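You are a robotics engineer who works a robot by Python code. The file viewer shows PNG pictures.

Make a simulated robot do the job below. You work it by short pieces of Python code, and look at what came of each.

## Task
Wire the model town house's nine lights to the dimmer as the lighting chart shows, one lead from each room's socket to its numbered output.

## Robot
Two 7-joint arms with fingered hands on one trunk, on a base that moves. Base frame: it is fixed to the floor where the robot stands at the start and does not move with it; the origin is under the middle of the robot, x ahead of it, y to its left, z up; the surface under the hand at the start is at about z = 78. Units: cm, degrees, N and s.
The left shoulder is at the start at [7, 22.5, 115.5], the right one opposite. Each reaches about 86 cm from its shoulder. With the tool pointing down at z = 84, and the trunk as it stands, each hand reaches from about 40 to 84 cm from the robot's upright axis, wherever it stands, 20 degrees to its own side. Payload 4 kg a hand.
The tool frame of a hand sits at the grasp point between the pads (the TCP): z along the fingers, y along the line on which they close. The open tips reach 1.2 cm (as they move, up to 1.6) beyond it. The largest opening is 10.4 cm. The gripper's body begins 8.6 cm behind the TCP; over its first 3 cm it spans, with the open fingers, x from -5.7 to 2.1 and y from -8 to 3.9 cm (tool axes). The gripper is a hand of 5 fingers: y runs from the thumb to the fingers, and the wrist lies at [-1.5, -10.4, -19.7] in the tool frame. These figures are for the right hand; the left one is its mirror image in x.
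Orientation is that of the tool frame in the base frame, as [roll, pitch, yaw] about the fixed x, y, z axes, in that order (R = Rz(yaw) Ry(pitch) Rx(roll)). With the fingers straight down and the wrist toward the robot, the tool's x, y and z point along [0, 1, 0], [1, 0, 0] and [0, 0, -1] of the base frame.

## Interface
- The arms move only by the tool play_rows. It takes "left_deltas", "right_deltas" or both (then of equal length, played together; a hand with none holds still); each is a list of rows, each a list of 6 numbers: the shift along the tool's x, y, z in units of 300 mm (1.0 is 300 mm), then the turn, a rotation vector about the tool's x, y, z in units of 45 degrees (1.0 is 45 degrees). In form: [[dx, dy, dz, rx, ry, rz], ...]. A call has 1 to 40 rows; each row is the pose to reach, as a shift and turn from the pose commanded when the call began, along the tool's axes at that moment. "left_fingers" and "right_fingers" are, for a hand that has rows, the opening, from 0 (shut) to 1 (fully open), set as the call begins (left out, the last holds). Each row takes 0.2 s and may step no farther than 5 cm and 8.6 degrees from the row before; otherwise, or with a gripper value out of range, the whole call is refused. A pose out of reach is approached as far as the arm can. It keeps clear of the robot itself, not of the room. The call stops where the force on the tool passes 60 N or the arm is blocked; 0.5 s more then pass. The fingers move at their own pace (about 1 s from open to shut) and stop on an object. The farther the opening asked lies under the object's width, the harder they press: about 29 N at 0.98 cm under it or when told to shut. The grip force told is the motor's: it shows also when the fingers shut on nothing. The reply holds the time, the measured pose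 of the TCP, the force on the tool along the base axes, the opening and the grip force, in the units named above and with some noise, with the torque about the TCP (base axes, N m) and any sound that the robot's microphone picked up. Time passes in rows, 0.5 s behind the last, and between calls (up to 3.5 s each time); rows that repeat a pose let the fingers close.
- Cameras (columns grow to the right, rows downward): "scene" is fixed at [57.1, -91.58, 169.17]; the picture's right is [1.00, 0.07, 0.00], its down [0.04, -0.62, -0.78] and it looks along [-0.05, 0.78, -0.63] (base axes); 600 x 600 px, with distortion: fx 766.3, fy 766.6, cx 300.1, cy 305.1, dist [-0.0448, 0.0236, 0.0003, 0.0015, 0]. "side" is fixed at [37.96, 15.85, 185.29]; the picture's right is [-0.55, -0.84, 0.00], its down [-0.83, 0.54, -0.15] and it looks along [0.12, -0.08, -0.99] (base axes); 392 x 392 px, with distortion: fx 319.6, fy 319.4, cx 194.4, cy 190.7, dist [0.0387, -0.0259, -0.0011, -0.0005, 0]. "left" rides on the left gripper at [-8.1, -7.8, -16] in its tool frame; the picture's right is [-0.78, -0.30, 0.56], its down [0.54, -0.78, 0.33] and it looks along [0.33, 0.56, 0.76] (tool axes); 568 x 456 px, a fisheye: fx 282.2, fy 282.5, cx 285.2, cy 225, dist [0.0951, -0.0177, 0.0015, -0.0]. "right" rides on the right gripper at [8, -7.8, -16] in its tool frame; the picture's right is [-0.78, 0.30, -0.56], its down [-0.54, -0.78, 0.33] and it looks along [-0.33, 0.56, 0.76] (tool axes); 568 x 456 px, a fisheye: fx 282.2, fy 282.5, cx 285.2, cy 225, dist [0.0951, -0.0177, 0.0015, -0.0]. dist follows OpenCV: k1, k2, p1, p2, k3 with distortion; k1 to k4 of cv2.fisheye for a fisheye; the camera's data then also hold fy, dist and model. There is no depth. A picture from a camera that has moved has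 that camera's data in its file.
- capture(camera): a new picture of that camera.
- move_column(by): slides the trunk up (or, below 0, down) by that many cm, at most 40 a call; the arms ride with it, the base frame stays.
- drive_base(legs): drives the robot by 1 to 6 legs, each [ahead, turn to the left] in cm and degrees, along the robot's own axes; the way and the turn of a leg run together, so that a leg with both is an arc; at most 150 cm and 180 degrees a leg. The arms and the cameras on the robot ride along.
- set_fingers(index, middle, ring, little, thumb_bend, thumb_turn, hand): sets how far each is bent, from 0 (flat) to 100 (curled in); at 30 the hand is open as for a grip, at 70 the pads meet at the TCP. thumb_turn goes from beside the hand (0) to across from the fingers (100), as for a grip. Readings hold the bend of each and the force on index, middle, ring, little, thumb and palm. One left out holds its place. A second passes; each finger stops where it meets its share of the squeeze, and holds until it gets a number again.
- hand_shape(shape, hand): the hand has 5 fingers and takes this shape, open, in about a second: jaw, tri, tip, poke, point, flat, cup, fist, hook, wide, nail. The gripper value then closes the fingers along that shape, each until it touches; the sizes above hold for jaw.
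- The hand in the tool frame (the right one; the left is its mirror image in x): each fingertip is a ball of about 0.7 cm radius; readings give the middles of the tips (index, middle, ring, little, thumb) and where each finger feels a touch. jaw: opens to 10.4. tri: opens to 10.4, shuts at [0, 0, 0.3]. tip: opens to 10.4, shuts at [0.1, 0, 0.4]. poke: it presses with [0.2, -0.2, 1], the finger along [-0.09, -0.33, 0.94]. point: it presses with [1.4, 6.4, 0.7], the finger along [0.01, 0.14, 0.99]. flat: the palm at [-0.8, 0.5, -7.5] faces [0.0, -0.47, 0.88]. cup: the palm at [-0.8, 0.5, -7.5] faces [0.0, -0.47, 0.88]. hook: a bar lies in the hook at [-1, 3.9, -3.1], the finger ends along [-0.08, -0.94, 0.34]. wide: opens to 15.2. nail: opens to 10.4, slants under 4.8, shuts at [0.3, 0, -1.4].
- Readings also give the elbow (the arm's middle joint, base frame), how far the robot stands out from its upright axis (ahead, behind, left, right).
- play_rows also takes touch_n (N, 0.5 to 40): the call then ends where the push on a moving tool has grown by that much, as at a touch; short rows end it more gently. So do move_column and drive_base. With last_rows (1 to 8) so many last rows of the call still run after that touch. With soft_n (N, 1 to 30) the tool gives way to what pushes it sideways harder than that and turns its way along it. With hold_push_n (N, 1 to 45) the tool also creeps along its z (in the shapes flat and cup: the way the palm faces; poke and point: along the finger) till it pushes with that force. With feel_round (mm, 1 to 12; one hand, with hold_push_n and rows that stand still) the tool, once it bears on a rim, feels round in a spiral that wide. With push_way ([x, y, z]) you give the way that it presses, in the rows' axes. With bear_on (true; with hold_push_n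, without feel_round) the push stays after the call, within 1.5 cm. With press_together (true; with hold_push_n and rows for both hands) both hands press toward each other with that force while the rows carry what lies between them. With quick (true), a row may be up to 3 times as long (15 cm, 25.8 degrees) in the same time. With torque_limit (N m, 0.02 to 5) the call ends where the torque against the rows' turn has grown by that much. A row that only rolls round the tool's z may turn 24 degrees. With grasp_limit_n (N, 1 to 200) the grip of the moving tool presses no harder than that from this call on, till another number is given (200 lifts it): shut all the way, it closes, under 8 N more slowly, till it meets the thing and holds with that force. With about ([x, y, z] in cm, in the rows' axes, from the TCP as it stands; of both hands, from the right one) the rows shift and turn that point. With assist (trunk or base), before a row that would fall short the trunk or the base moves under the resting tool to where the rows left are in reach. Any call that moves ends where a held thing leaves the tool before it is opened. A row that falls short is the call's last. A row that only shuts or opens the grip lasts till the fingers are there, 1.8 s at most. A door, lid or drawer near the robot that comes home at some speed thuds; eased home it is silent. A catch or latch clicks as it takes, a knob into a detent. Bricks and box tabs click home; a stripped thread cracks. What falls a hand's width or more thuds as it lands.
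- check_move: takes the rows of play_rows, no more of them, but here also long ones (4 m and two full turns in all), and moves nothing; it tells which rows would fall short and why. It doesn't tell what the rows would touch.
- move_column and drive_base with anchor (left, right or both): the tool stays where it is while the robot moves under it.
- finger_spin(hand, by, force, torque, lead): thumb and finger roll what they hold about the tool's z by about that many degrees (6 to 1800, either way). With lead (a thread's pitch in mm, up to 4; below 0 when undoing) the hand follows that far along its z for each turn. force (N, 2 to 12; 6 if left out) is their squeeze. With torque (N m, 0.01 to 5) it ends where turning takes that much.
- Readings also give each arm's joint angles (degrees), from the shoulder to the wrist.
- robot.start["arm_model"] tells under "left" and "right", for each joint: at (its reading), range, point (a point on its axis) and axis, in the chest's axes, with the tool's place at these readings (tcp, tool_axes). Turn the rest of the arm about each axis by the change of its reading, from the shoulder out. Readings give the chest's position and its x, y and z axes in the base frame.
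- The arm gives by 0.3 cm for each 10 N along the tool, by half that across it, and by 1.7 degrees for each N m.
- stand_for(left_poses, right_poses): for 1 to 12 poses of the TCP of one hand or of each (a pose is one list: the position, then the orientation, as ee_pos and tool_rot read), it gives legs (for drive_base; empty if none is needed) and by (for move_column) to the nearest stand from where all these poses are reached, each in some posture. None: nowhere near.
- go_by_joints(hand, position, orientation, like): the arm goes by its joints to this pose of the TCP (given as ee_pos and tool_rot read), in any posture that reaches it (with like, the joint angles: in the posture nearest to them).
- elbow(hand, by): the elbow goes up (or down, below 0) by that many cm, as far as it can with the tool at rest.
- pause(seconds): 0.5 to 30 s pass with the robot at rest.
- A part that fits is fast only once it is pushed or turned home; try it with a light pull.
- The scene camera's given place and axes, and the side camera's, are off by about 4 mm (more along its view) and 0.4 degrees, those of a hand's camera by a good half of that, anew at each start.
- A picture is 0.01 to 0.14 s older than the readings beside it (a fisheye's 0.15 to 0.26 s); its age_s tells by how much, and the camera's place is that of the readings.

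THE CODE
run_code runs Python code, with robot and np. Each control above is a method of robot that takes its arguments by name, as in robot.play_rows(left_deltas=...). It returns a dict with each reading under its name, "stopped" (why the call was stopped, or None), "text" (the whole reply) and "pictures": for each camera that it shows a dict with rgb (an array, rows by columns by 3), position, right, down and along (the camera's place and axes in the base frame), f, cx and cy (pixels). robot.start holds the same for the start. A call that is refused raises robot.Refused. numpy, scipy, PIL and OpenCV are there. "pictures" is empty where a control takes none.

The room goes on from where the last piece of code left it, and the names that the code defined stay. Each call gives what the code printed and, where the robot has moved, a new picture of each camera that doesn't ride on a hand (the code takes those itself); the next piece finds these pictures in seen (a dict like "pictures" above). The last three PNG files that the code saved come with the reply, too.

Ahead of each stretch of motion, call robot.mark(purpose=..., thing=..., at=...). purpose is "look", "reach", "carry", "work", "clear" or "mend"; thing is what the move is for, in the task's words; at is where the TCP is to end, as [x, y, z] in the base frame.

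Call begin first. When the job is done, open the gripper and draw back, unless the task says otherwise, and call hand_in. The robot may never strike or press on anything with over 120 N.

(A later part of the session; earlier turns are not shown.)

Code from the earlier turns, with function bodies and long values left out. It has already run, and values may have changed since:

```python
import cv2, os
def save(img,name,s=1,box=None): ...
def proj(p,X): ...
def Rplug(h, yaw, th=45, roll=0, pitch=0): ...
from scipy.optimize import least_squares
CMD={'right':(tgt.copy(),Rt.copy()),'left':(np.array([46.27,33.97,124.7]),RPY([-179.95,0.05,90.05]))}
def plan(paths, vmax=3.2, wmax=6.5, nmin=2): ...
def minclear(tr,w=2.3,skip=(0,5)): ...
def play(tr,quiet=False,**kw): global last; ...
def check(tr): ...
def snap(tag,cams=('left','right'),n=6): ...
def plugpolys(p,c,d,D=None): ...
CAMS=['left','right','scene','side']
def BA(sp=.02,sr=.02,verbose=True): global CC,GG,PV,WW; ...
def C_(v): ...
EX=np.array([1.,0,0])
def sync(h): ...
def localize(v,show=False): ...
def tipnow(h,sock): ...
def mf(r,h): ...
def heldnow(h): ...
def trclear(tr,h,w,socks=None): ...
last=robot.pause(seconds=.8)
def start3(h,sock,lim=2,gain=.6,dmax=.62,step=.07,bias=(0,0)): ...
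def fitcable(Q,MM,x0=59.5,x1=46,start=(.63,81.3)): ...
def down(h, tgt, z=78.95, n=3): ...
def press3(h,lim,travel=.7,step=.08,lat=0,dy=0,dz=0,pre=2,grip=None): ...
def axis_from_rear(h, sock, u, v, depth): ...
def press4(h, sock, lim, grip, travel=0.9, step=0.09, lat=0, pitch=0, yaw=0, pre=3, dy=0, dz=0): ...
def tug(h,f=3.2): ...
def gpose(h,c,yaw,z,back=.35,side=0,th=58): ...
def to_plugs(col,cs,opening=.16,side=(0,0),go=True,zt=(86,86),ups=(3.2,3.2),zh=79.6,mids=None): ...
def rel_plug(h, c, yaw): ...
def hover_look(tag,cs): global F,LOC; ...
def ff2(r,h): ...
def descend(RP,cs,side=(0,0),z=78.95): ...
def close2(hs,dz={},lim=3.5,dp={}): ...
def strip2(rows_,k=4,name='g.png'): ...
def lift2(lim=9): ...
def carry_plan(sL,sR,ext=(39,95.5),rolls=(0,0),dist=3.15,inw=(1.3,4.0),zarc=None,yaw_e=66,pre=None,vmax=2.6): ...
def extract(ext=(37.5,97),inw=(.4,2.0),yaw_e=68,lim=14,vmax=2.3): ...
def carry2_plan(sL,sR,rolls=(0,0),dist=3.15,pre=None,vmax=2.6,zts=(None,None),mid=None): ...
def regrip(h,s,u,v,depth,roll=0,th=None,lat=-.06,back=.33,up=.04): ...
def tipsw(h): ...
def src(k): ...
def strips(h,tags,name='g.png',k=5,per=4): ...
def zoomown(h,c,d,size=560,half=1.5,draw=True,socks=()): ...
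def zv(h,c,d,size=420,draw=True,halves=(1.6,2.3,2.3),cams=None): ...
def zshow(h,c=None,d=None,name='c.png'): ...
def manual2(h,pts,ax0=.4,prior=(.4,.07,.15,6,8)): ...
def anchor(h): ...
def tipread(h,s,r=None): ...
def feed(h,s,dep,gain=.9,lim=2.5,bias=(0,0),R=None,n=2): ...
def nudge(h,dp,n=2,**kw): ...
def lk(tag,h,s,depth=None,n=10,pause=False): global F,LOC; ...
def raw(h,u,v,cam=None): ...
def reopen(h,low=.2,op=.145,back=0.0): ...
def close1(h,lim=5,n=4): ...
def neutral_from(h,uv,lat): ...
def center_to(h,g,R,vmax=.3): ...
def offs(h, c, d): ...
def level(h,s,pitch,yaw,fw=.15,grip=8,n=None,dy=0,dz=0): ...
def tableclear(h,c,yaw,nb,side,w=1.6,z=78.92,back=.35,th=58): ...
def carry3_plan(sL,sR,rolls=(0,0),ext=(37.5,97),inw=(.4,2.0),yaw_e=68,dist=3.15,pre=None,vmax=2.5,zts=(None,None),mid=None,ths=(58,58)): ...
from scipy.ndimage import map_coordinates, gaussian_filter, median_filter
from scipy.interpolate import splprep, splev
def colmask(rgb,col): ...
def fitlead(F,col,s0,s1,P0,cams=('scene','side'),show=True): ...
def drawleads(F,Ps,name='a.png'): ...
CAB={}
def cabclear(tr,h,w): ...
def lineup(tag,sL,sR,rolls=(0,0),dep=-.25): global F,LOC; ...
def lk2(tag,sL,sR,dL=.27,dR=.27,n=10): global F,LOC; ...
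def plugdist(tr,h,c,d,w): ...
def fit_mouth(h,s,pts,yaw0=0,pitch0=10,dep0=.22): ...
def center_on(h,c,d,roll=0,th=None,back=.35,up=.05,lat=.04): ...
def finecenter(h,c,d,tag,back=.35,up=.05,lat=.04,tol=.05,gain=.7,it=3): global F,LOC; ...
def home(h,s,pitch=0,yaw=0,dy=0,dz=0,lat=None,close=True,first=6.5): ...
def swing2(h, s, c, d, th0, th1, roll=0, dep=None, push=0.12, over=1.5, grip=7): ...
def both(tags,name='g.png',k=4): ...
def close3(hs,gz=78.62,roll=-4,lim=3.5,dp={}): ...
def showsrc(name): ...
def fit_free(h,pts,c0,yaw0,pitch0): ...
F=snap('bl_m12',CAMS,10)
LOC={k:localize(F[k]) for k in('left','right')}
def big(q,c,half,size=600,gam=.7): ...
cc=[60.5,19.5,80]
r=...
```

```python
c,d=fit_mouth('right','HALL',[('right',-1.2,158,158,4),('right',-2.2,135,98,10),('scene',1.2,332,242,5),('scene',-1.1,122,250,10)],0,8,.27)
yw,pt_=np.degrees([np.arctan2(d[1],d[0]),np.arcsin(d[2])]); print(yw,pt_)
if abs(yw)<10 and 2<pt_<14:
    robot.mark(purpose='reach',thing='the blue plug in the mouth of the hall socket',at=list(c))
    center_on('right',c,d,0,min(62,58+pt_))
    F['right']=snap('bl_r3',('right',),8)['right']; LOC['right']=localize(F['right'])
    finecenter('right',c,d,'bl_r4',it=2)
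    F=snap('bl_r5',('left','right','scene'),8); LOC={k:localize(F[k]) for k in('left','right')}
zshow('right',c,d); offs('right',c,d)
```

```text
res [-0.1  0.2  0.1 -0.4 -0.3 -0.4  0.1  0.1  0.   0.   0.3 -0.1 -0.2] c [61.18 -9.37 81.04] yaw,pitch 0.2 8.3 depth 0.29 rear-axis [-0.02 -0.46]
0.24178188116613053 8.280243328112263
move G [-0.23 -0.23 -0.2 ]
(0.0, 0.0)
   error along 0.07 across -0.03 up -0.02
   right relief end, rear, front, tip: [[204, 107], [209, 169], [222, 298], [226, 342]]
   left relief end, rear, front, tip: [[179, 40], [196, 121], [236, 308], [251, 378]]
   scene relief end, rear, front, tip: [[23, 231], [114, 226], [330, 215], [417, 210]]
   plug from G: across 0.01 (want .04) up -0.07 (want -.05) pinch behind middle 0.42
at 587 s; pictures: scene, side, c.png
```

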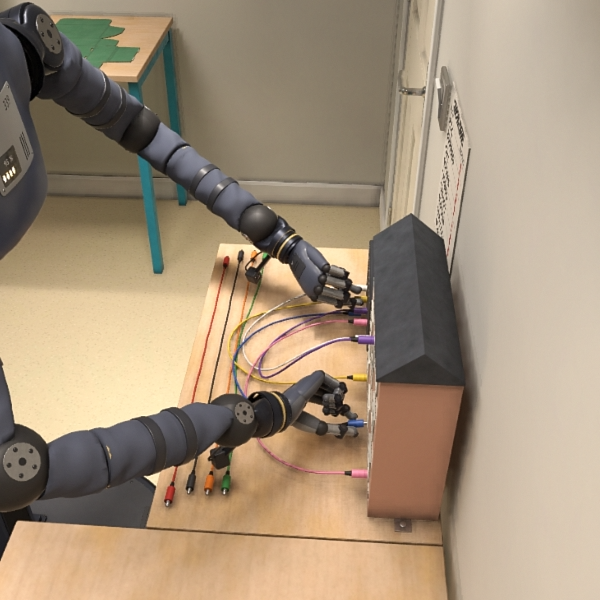

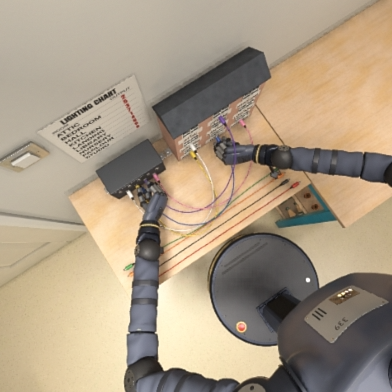

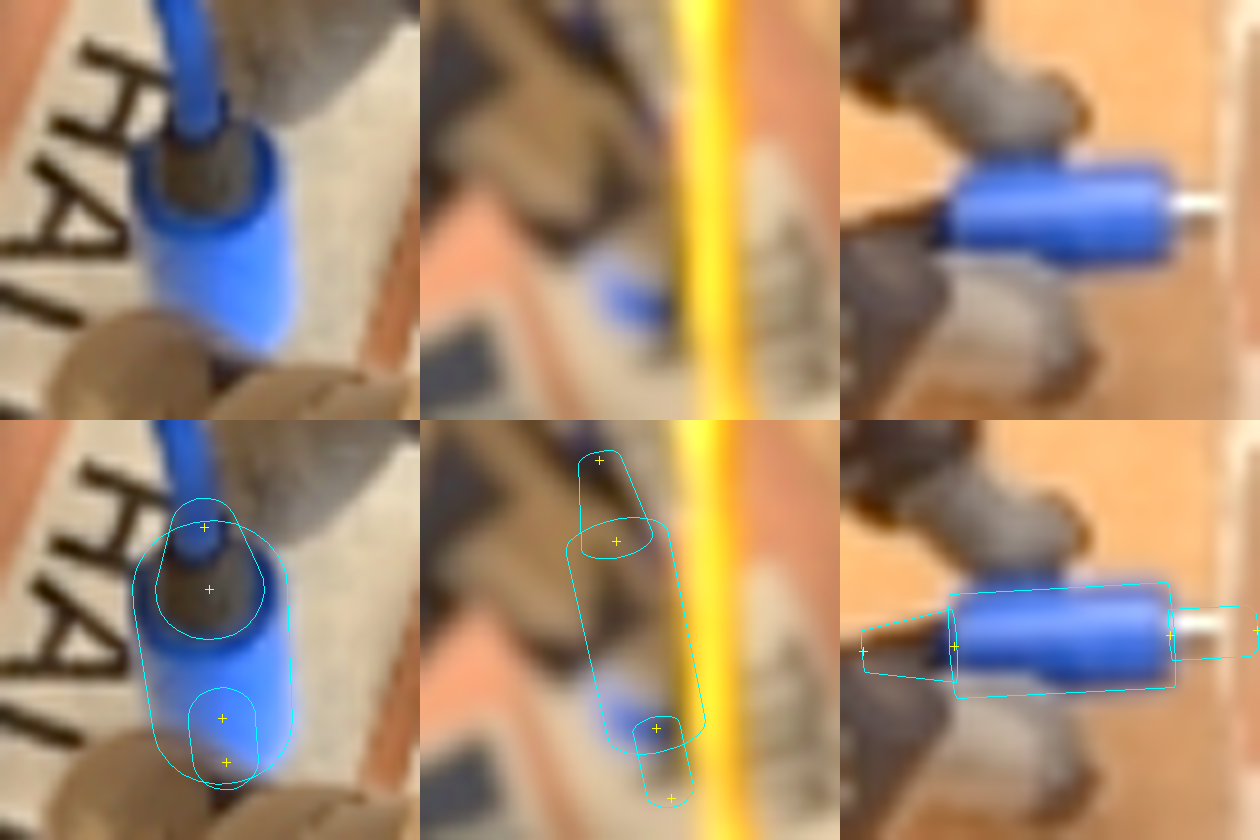

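```python
ok=home('right','HALL',pitch=8,yaw=0); print(ok)
lk('bl_r6','right','HALL',.95)
```

```text
right closed (5.0, 5.0) [0.41, 0.3, 0.26]
right press: moved [0.18 0.17 0.16] F [-2.4, -0.1, -0.3] g 12.9 ff 12.4 12.8 ang [14, -8] tips [0.08, 1.06, 0.4] [-0.02, -0.96, 0.35] ['stopped in row 11 (right hand): the force on the tool changed by as mu']
right press: moved [ 0.5  -0.01 -0.01] F [-5.6, -1.5, 0.1] g 21.0 ff 20.5 22.1 ang [-1, 17] tips [0.16, 0.94, 0.38] [-0.07, -1.03, 0.15] ['heard: snap', 'stopped in row 14 (right hand): the force on the tool changed by as mu']
right tug: force [3.97, -0.11, -0.39] pos [61.02, -9.45, 81.61]
True
right rigid tip [ 0.79 -0.25 -0.34] tool [60.96 -9.38 81.54] reading [60.86, -9.28, 81.59] cmd [60.82 -9.28 81.53]
   right relief end, rear, front, tip: [[207, 107], [212, 170], [223, 299], [227, 343]]
   left relief end, rear, front, tip: [[158, 63], [188, 139], [257, 312], [282, 377]]
   scene relief end, rear, front, tip: [[25, 208], [116, 213], [334, 224], [421, 228]]
at 596 s; pictures: scene, side, c.png
```

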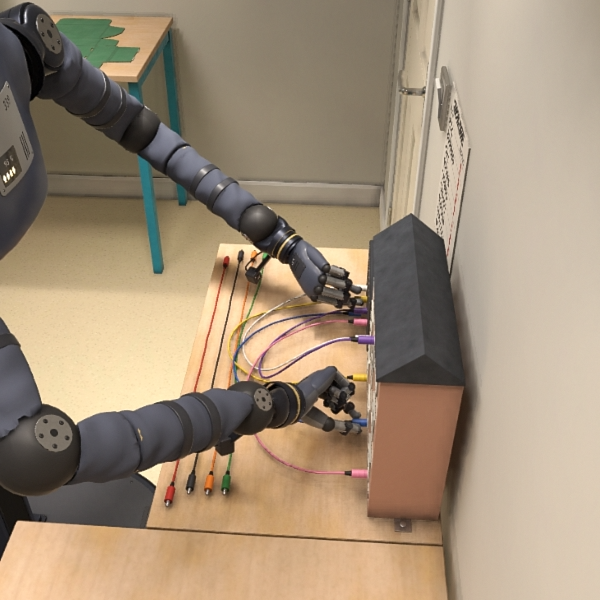

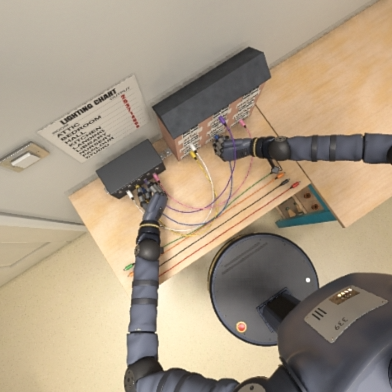

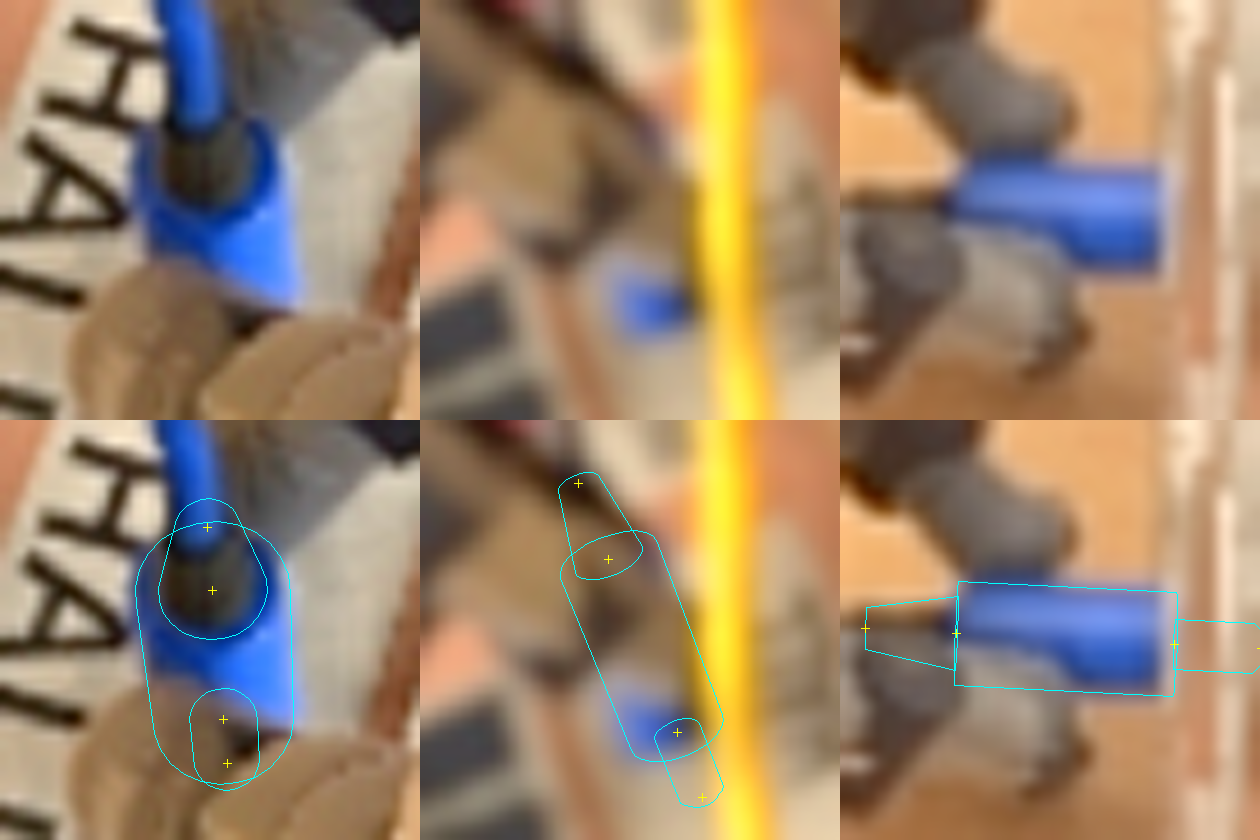

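```python
for n in ['fitlead','topview','plugballs','fingerballs','handpts','table_plug','rel_plug']: showsrc(n)
F=snap('bl_f0',CAMS,12); LOC={k:localize(F[k]) for k in('left','right')}
cc=[52,10,79]
save(np.hstack([big(C_(F['scene']),cc,20,800),big(C_(F['side']),cc,24,800)]),'a.png')
save(np.hstack([F['left']['rgb'],F['right']['rgb']]),'b.png')
```

```text
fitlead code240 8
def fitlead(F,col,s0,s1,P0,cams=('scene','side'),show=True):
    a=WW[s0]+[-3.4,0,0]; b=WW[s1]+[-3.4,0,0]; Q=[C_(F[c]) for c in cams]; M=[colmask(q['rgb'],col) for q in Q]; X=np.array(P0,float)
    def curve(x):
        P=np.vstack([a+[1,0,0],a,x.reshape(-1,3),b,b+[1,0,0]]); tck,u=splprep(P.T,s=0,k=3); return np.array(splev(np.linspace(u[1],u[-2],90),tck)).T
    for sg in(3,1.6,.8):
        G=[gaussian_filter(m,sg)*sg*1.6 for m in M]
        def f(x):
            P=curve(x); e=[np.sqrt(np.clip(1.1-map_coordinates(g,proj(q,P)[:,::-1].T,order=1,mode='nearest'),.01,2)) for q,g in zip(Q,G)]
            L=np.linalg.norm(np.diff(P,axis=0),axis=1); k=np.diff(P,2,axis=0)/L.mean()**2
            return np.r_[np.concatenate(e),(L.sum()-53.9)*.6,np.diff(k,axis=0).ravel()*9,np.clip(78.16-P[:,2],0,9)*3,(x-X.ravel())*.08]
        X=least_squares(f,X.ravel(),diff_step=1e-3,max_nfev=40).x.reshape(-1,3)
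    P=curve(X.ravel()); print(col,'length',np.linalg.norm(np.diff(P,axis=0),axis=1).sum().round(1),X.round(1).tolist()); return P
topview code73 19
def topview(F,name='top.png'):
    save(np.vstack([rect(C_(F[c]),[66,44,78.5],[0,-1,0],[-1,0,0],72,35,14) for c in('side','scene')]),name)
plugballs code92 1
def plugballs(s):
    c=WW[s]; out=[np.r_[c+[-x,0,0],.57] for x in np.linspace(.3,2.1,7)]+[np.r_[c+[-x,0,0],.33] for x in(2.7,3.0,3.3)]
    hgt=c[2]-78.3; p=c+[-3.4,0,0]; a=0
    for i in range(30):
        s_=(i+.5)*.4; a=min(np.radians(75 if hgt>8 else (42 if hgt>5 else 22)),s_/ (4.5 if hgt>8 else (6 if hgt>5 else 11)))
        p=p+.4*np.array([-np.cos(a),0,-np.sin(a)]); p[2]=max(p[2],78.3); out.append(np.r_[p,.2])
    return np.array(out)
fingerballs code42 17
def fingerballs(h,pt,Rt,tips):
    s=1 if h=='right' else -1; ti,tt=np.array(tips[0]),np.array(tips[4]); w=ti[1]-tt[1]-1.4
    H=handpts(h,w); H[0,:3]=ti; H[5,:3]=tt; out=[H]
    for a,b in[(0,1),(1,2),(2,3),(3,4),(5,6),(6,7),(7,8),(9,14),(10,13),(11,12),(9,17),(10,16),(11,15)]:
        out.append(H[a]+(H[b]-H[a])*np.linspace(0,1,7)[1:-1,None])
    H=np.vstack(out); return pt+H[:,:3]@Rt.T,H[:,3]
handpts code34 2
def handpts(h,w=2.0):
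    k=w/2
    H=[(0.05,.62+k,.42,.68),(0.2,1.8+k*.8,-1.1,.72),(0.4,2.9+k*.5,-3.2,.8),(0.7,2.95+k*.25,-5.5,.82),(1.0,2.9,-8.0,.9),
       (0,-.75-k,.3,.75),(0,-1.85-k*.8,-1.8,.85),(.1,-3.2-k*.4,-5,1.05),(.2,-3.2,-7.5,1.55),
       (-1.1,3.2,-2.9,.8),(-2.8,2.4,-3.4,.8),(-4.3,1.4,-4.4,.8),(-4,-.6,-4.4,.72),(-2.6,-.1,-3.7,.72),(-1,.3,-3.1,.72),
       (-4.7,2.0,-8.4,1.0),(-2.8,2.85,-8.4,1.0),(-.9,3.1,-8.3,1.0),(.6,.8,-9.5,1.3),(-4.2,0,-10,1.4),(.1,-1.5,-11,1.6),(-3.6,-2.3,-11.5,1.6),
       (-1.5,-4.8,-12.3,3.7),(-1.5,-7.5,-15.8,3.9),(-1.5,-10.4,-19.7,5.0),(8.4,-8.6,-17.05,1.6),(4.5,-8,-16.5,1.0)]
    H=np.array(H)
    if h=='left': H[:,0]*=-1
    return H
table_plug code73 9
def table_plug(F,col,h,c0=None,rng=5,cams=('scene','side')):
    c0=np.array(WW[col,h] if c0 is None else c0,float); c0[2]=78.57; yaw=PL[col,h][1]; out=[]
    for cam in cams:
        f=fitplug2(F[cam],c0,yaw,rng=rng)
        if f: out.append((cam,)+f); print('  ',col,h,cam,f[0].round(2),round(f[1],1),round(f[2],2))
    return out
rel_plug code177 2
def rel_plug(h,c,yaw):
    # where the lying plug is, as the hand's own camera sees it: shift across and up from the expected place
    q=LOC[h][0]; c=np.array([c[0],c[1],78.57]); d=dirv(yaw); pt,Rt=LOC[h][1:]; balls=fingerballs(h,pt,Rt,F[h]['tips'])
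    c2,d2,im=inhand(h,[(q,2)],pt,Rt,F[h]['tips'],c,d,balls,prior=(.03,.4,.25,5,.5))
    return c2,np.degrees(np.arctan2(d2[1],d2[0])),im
at 596 s; pictures: a.png, b.png
```

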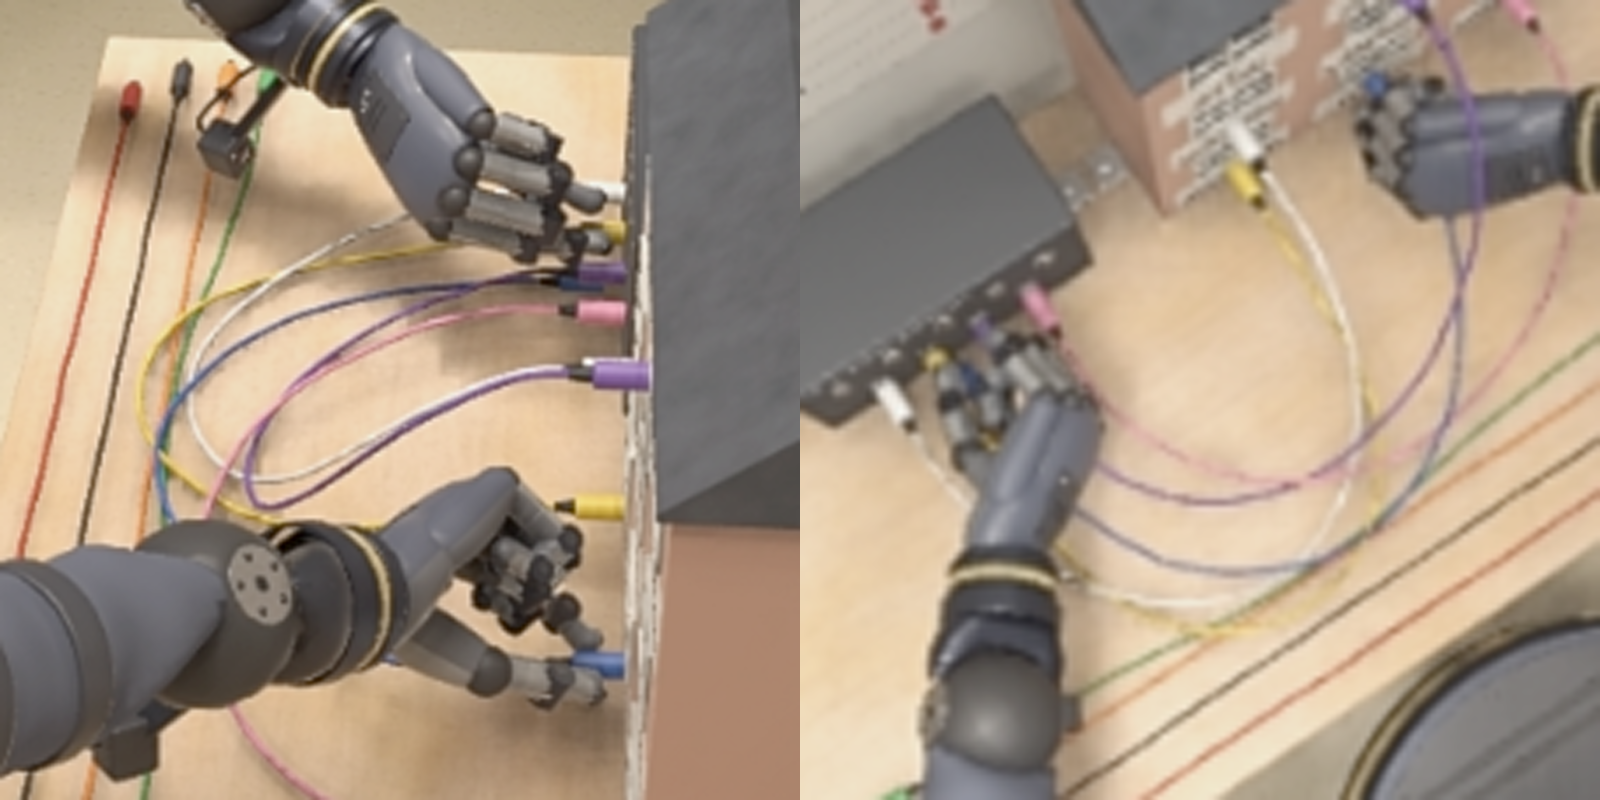

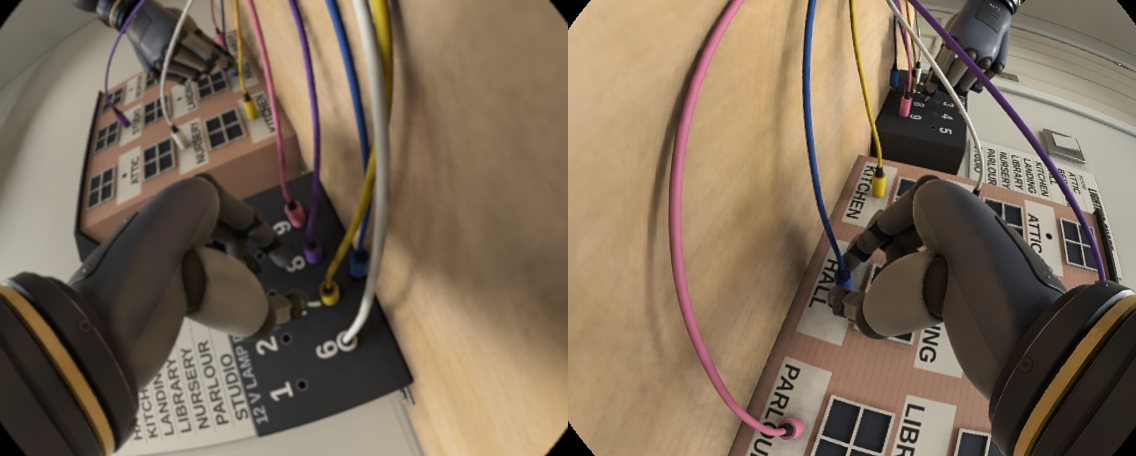

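```python
c0=np.array([60.7,20.3,78.6]); 
def zv2(h,c,d,halves=(2.6,3,3),**k): return zv(h,c,d,halves=halves,**k)
save(np.vstack([zv2('left',c0,EX,draw=False),zv2('left',c0,EX)]),'c.png')
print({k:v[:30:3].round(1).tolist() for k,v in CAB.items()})
showsrc('colmask')
```

```text
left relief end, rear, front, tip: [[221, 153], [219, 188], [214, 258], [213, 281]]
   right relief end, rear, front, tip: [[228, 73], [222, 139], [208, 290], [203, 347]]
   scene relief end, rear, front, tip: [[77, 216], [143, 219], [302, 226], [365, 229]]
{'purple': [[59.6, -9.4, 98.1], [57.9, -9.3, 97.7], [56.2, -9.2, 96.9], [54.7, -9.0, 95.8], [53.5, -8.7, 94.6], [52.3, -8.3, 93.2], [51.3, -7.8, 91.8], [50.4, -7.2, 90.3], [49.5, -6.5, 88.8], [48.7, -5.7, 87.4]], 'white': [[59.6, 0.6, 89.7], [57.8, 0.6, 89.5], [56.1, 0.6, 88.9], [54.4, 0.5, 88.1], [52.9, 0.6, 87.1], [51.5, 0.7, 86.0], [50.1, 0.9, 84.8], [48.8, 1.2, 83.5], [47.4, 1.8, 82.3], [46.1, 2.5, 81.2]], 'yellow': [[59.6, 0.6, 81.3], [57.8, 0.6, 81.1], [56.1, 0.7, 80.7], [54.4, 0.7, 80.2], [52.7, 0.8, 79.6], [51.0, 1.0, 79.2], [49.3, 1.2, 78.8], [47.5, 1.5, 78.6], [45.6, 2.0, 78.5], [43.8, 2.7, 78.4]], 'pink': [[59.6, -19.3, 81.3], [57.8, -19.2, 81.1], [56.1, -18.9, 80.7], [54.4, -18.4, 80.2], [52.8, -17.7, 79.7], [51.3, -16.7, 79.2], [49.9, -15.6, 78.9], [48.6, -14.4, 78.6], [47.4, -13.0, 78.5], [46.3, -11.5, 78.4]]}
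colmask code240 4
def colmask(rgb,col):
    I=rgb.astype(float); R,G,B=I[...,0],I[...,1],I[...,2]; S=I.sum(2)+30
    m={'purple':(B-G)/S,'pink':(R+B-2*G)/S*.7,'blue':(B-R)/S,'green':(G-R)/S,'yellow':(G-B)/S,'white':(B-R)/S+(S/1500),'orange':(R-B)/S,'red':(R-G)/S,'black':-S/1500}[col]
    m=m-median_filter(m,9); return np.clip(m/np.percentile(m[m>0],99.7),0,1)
at 596 s; pictures: c.png
```

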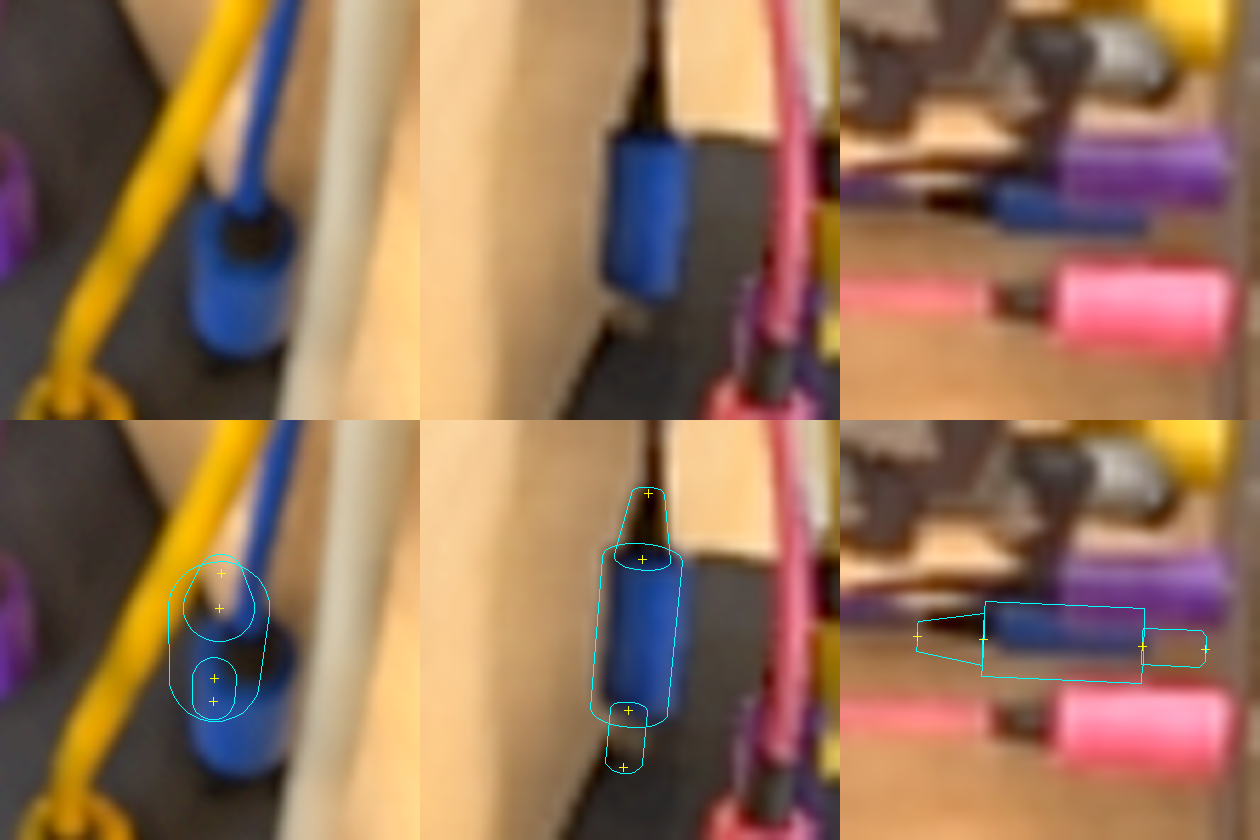

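```python
cB,dB=fit_free('left',[('left',-1.2,245,240,4),('left',-2.2,250,205,6),('left',1.2,238,312,8),('right',-1.2,229,135,5),('right',1.2,222,290,5),('right',-2.2,232,68,8),('scene',-1.2,155,200,6),('scene',-2.2,88,200,6),('scene',1.2,308,205,10)],c0,0,0)
def fitlead2(Q,col,a,da,b,db,P0,L0=53.9):
    M=[colmask(q['rgb'],col) for q in Q]; X=np.array(P0,float)
    def curve(x):
        P=np.vstack([a+da,a,x.reshape(-1,3),b,b+db]); tck,u=splprep(P.T,s=0,k=3); return np.array(splev(np.linspace(u[1],u[-2],90),tck)).T
    for sg in(3,1.6,.8):
        G=[gaussian_filter(m,sg)*sg*1.6 for m in M]
        def f(x):
            P=curve(x); e=[]
            for q,g in zip(Q,G):
                uv=proj(q,P); e.append(np.sqrt(np.clip(1.1-np.clip(map_coordinates(g,uv[:,::-1].T,order=1,mode='constant',cval=.3),0,1.05),.01,2)))
            L=np.linalg.norm(np.diff(P,axis=0),axis=1); k=np.diff(P,2,axis=0)/L.mean()**2
            return np.r_[np.concatenate(e),(L.sum()-L0)*.6,np.diff(k,axis=0).ravel()*9,np.clip(78.16-P[:,2],0,9)*3,(x-X.ravel())*.08]
        X=least_squares(f,X.ravel(),diff_step=1e-3,max_nfev=40).x.reshape(-1,3)
    P=curve(X.ravel()); print(col,'length',np.linalg.norm(np.diff(P,axis=0),axis=1).sum().round(1)); return P
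Q=[C_(F['scene']),C_(F['side'])]
Pb=fitlead2(Q,'blue',WW['HALL']+[-3.4,0,0],EX*1.,cB-dB*2.2,dB,[[53,-8.7,79.5],[47,-5.5,78.6],[42.5,1,78.8],[41.5,8,78.8],[43,14,78.6],[47,18.5,78.3],[53,20.5,78.3]])
CAB['blue']=Pb
for col,s0,s1 in(('purple','STUDIO',8),('yellow','KITCHEN',7),('white','NURSERY',6),('pink','PARLOUR',9)):
    CAB[col]=fitlead2(Q,col,WW[s0]+[-3.4,0,0],EX*1.,WW[s1]+[-3.4,0,0],EX*1.,CAB[col][11:80:11])
for col in CAB: print(col,CAB[col][::-1][:44:3].round(1).tolist())
ims=[]
for q,sc in((Q[0],2),(LOC['left'][0],2)):
    im=cv2.resize(q['rgb'],None,fx=sc,fy=sc,interpolation=cv2.INTER_CUBIC)
    for col,P in CAB.items():
        for uv in proj(q,P)[::2]:
            if np.all(np.abs(uv)<2000): cv2.circle(im,tuple(((uv+.5)*sc).astype(int)),1,(0,0,0) if col!='blue' else (0,255,255),-1)
    ims.append(im)
save(cv2.resize(ims[0][520:1000,400:800],None,fx=2,fy=2),'a.png'); save(ims[1],'b.png')
```

```text
res [ 0.8 -1.   0.5 -0.5 -0.1 -0.8  0.6  0.4  0.1 -0.9  0.5  0.6  0.4 -1.1  0.6 -1.2  0.8 -0.9  0.2  0.6 -0.1  0.   0.1] c [60.91 20.91 78.53] yaw,pitch 1.0 1.4 tip [63.06 20.95 78.58]
blue length 54.5
purple length 54.1
yellow length 54.4
white length 54.8
pink length 54.4
purple [[59.7, 18.5, 81.1], [57.9, 18.4, 80.9], [56.1, 18.2, 80.5], [54.4, 17.8, 80.0], [52.7, 17.3, 79.5], [51.1, 16.6, 79.0], [49.6, 15.6, 78.6], [48.2, 14.5, 78.3], [47.0, 13.1, 78.1], [46.1, 11.6, 78.1], [45.4, 9.9, 78.3], [44.9, 8.1, 78.6], [44.7, 6.3, 79.0], [44.7, 4.6, 79.5], [44.9, 2.9, 80.1]]
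white [[59.7, 25.3, 81.1], [57.8, 25.3, 81.0], [56.0, 25.4, 80.9], [54.2, 25.3, 80.6], [52.4, 25.1, 80.2], [50.7, 24.6, 79.8], [49.1, 23.9, 79.3], [47.5, 23.0, 78.8], [46.1, 21.9, 78.5], [44.8, 20.6, 78.3], [43.6, 19.2, 78.3], [42.6, 17.6, 78.3], [41.8, 16.0, 78.4], [41.2, 14.2, 78.4], [40.9, 12.4, 78.5]]
yellow [[59.7, 21.9, 81.1], [57.9, 21.8, 80.9], [56.1, 21.8, 80.6], [54.3, 21.7, 80.1], [52.6, 21.7, 79.6], [50.8, 21.7, 79.2], [49.0, 21.7, 78.8], [47.2, 21.4, 78.5], [45.5, 21.0, 78.3], [43.8, 20.2, 78.2], [42.3, 19.1, 78.2], [41.0, 17.8, 78.2], [39.9, 16.3, 78.3], [39.1, 14.7, 78.4], [38.6, 12.9, 78.5]]
pink [[59.7, 15.1, 81.1], [57.8, 15.0, 81.0], [56.0, 14.9, 80.9], [54.2, 14.6, 80.7], [52.5, 14.1, 80.4], [50.8, 13.5, 80.2], [49.2, 12.6, 79.9], [47.7, 11.5, 79.6], [46.5, 10.2, 79.4], [45.5, 8.7, 79.2], [44.6, 7.0, 79.2], [44.0, 5.3, 79.2], [43.5, 3.5, 79.5], [43.3, 1.7, 79.8], [43.1, -0.1, 80.0]]
blue [[58.7, 20.9, 78.5], [56.9, 20.8, 78.4], [55.1, 20.6, 78.3], [53.3, 20.3, 78.2], [51.5, 19.9, 78.2], [49.7, 19.4, 78.2], [48.0, 18.8, 78.2], [46.4, 17.9, 78.2], [44.9, 16.8, 78.2], [43.6, 15.5, 78.2], [42.5, 14.0, 78.3], [41.6, 12.4, 78.4], [41.0, 10.7, 78.7], [40.5, 9.0, 79.0], [40.3, 7.1, 79.3]]
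at 596 s; pictures: a.png, b.png
```

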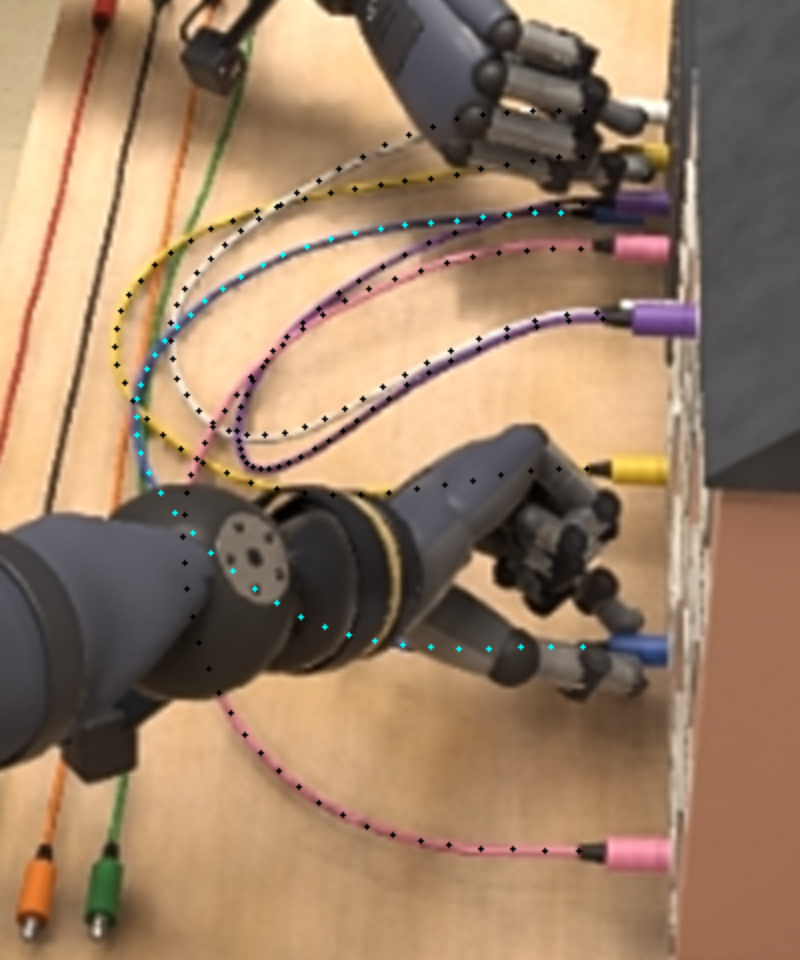

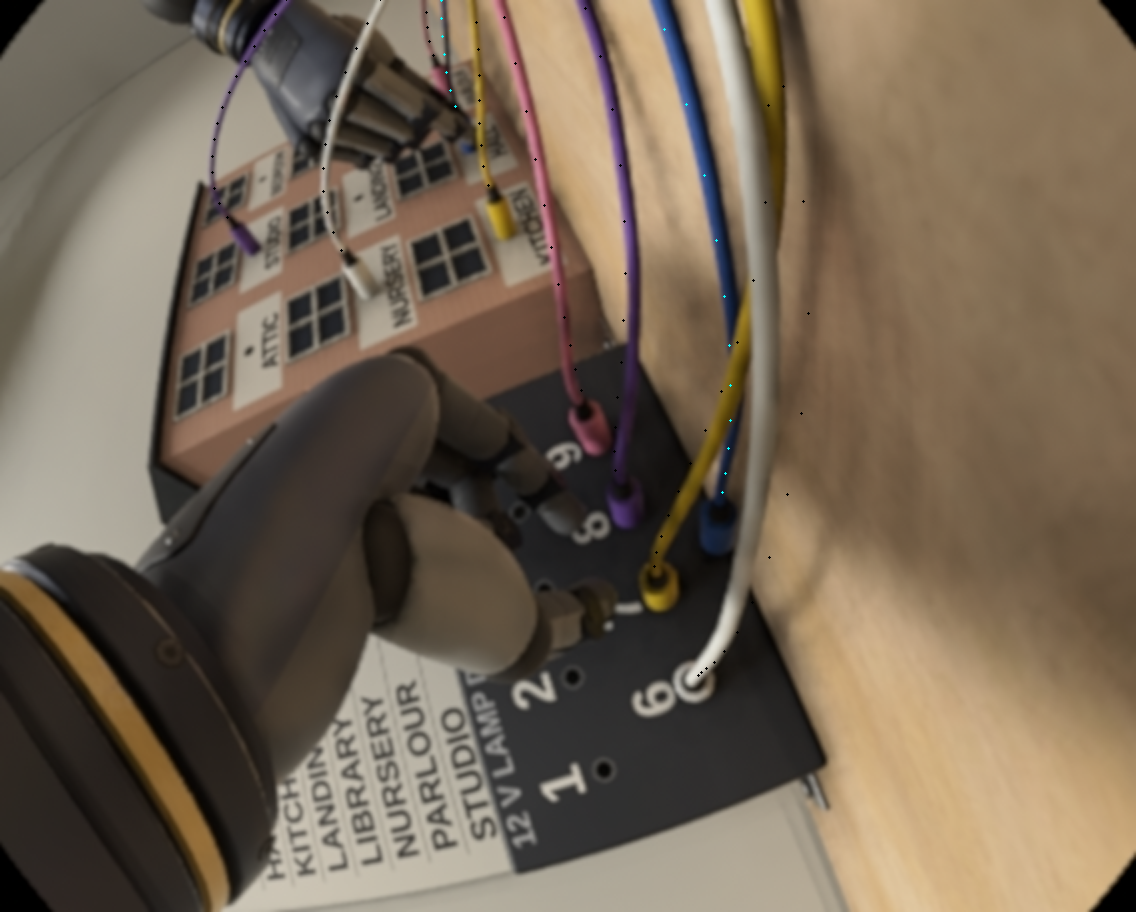

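```python
h='left'; sync(h)
IT=np.array([-.5,5.8,.3])
def ipose(t,yaw=0,th=40,roll=4): R=Rplug('left',yaw,th,roll); return np.array(t,float)-R@IT,R
W={h:[(CMD[h][0]+[-.6,2.2,.6],Rplug(h,3,56,1)),ipose([59.6,20.55,82.6])]}
tr=plan(W,vmax=1.4,wmax=4.5,nmin=5); tr[h].append(tr[h][-1]); print(len(tr[h]),check(tr),minclear(tr,10),trclear(tr,h,10,[6,7,8,9]),cabclear(tr,h,10))
robot.mark(purpose='mend',thing='reach the fallen blue plug with the index finger',at=list(tr[h][-1][0]))
r=play(tr,quiet=True,left_fingers=1.0,grasp_limit_n=5); print(r['left_fingertips'],r['left_gripper_width'],r['left_finger forces'],r['left_wrist_force'])
F=snap('bl_f1',CAMS,10); LOC={k:localize(F[k],True) for k in('left','right')}
q,pt,Rt=LOC[h]; print(pt,CMD[h][0],r['left_ee_pos'],'index',pt+Rt@np.array(r['left_fingertips'][0]))
def tipview(h,t,r=.68,cc=None,half=3.2,name='c.png',extra=()):
    ims=[]
    for q in(LOC['left'][0],LOC['right'][0],C_(F['scene'])):
        c=np.array(t if cc is None else cc,float); im=big(q,c,half,420); uv=proj(q,c); m=int(np.linalg.norm(proj(q,c+np.array(q['right'])*half)-uv))+1; o=np.array([int(uv[0])-m,int(uv[1])-m]); k=420/(2*m)
        P=lambda X:((proj(q,np.array(X,float))-o+.5)*k-.5)
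        im2=im.copy(); v=np.array(t)-q['position']; e=np.cross(v,[.3,.5,.8]); e/=np.linalg.norm(e)
        cv2.circle(im2,tuple(P(t).round().astype(int)),int(np.linalg.norm(P(t+e*r)-P(t))),(255,255,0),1)
        for c_,d_ in extra:
            for pl in plugpolys(q,c_,d_)[:3]: cv2.polylines(im2,[np.round(cv2.convexHull(((pl-o+.5)*k-.5).astype(np.float32))).astype(np.int32)],True,(0,255,255),1)
        ims.append(np.vstack([im,im2]))
    save(np.hstack(ims),name)
ti=pt+Rt@np.array(r['left_fingertips'][0]); tipview(h,ti,cc=(ti+cB)/2,half=4,extra=[(cB,dB)])
```

```text
9 every row is in reach {'left': {'dimmer': (2.01, 11, 7), 'table': (3.42, 25, 0)}} (1.01, 7, 'body', 7) {'purple': (1.5, 5, [60.0, 18.0, 81.0]), 'yellow': (1.24, 8, [60.0, 22.0, 81.0])}
[[0.04, 5.88, 0.23], [0.99, -0.47, -4.78], [2.55, -0.7, -5.51], [3.59, -0.83, -6.2], [0.04, -6.03, 0.07]] 9.34 [0.0, 0.0, 0.1, 0.1, 0.0, 0.0] [-0.6, 0.1, -0.3]
  localize left [ 0.02 -0.03 -0.04  0.03 -0.01  0.  ] 5 pts, median err 0.13 max 0.8
  localize right [-0.04  0.   -0.01 -0.02  0.01  0.07] 7 pts, median err 0.15 max 0.4
[59.81662492 26.45663314 83.5029782 ] [59.79018594 26.29742123 83.55445197] [59.83, 26.43, 83.48] index [59.99385684 20.60093296 82.94776278]
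at 610 s; pictures: scene, side, c.png
```

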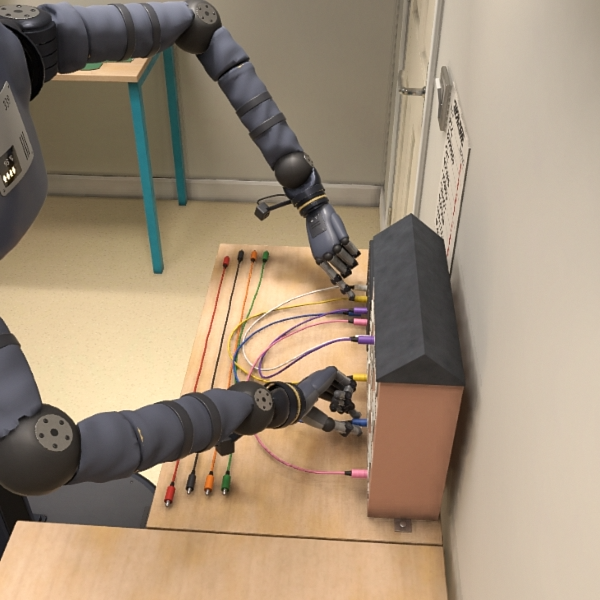

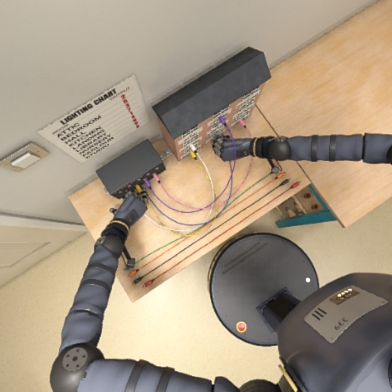

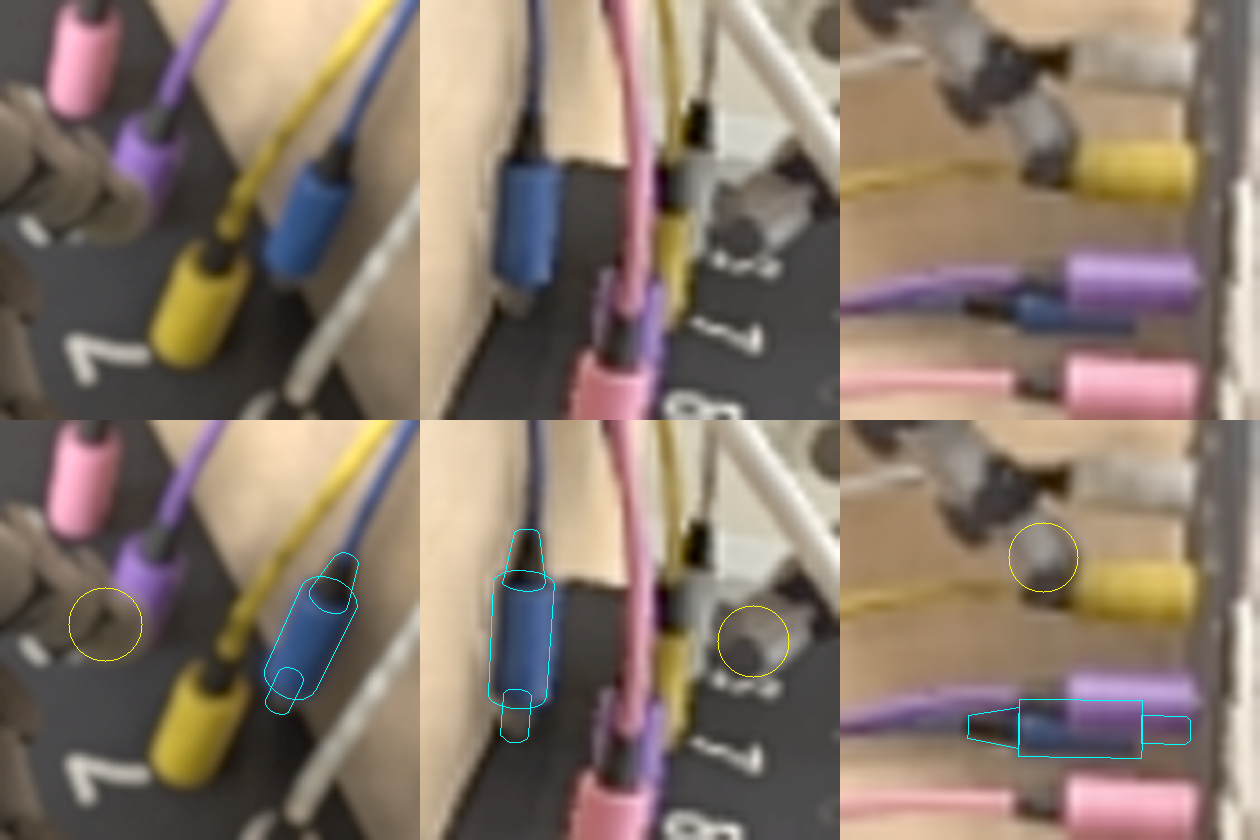

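```python
IT=np.array([.04,5.88,.23]); sync(h)
W={h:[ipose([59.75,20.5,81.2],roll=8),ipose([60.5,20.88,80.2],roll=10)]}
tr=plan(W,vmax=.7,wmax=2.5,nmin=5); tr[h].append(tr[h][-1]); print(len(tr[h]),check(tr),minclear(tr,10),trclear(tr,h,10.5,[6,7,8,9]),cabclear(tr,h,10.5))
r=play(tr,quiet=True); print(r['left_fingertips'][0],r['left_finger forces'],r['left_wrist_force'])
F=snap('bl_f2',CAMS,10); LOC={k:localize(F[k],True) for k in('left','right')}
q,pt,Rt=LOC[h]; ti=pt+Rt@IT; print(pt,CMD[h][0],r['left_ee_pos'],'index',ti); tipview(h,ti,cc=(ti+cB)/2,half=3,extra=[(cB,dB)])
```

```text
6 every row is in reach {'left': {'dimmer': (1.46, 11, 4), 'table': (2.35, 1, 4)}} (0.19, 7, 'body', 5) {'yellow': (0.33, 4, [59.0, 22.0, 81.0]), 'purple': (1.09, 2, [59.0, 18.0, 81.0]), 'blue': (1.49, 3, [59.0, 21.0, 78.0])}
[0.04, 5.88, 0.23] [0.4, 0.1, 0.0, 0.1, 0.0, 0.0] [-0.5, -0.5, -0.6]
  localize left [ 0.01  0.03  0.03 -0.    0.02 -0.04] 6 pts, median err 0.39 max 0.7
  localize right [-0.06 -0.   -0.   -0.02  0.01  0.07] 7 pts, median err 0.14 max 0.4
[60.31257511 26.50492225 81.53772818] [60.32151707 26.64453923 81.36924389] [60.29, 26.49, 81.47] index [60.48133041 20.73718956 80.38287699]
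at 614 s; pictures: scene, side, c.png
```

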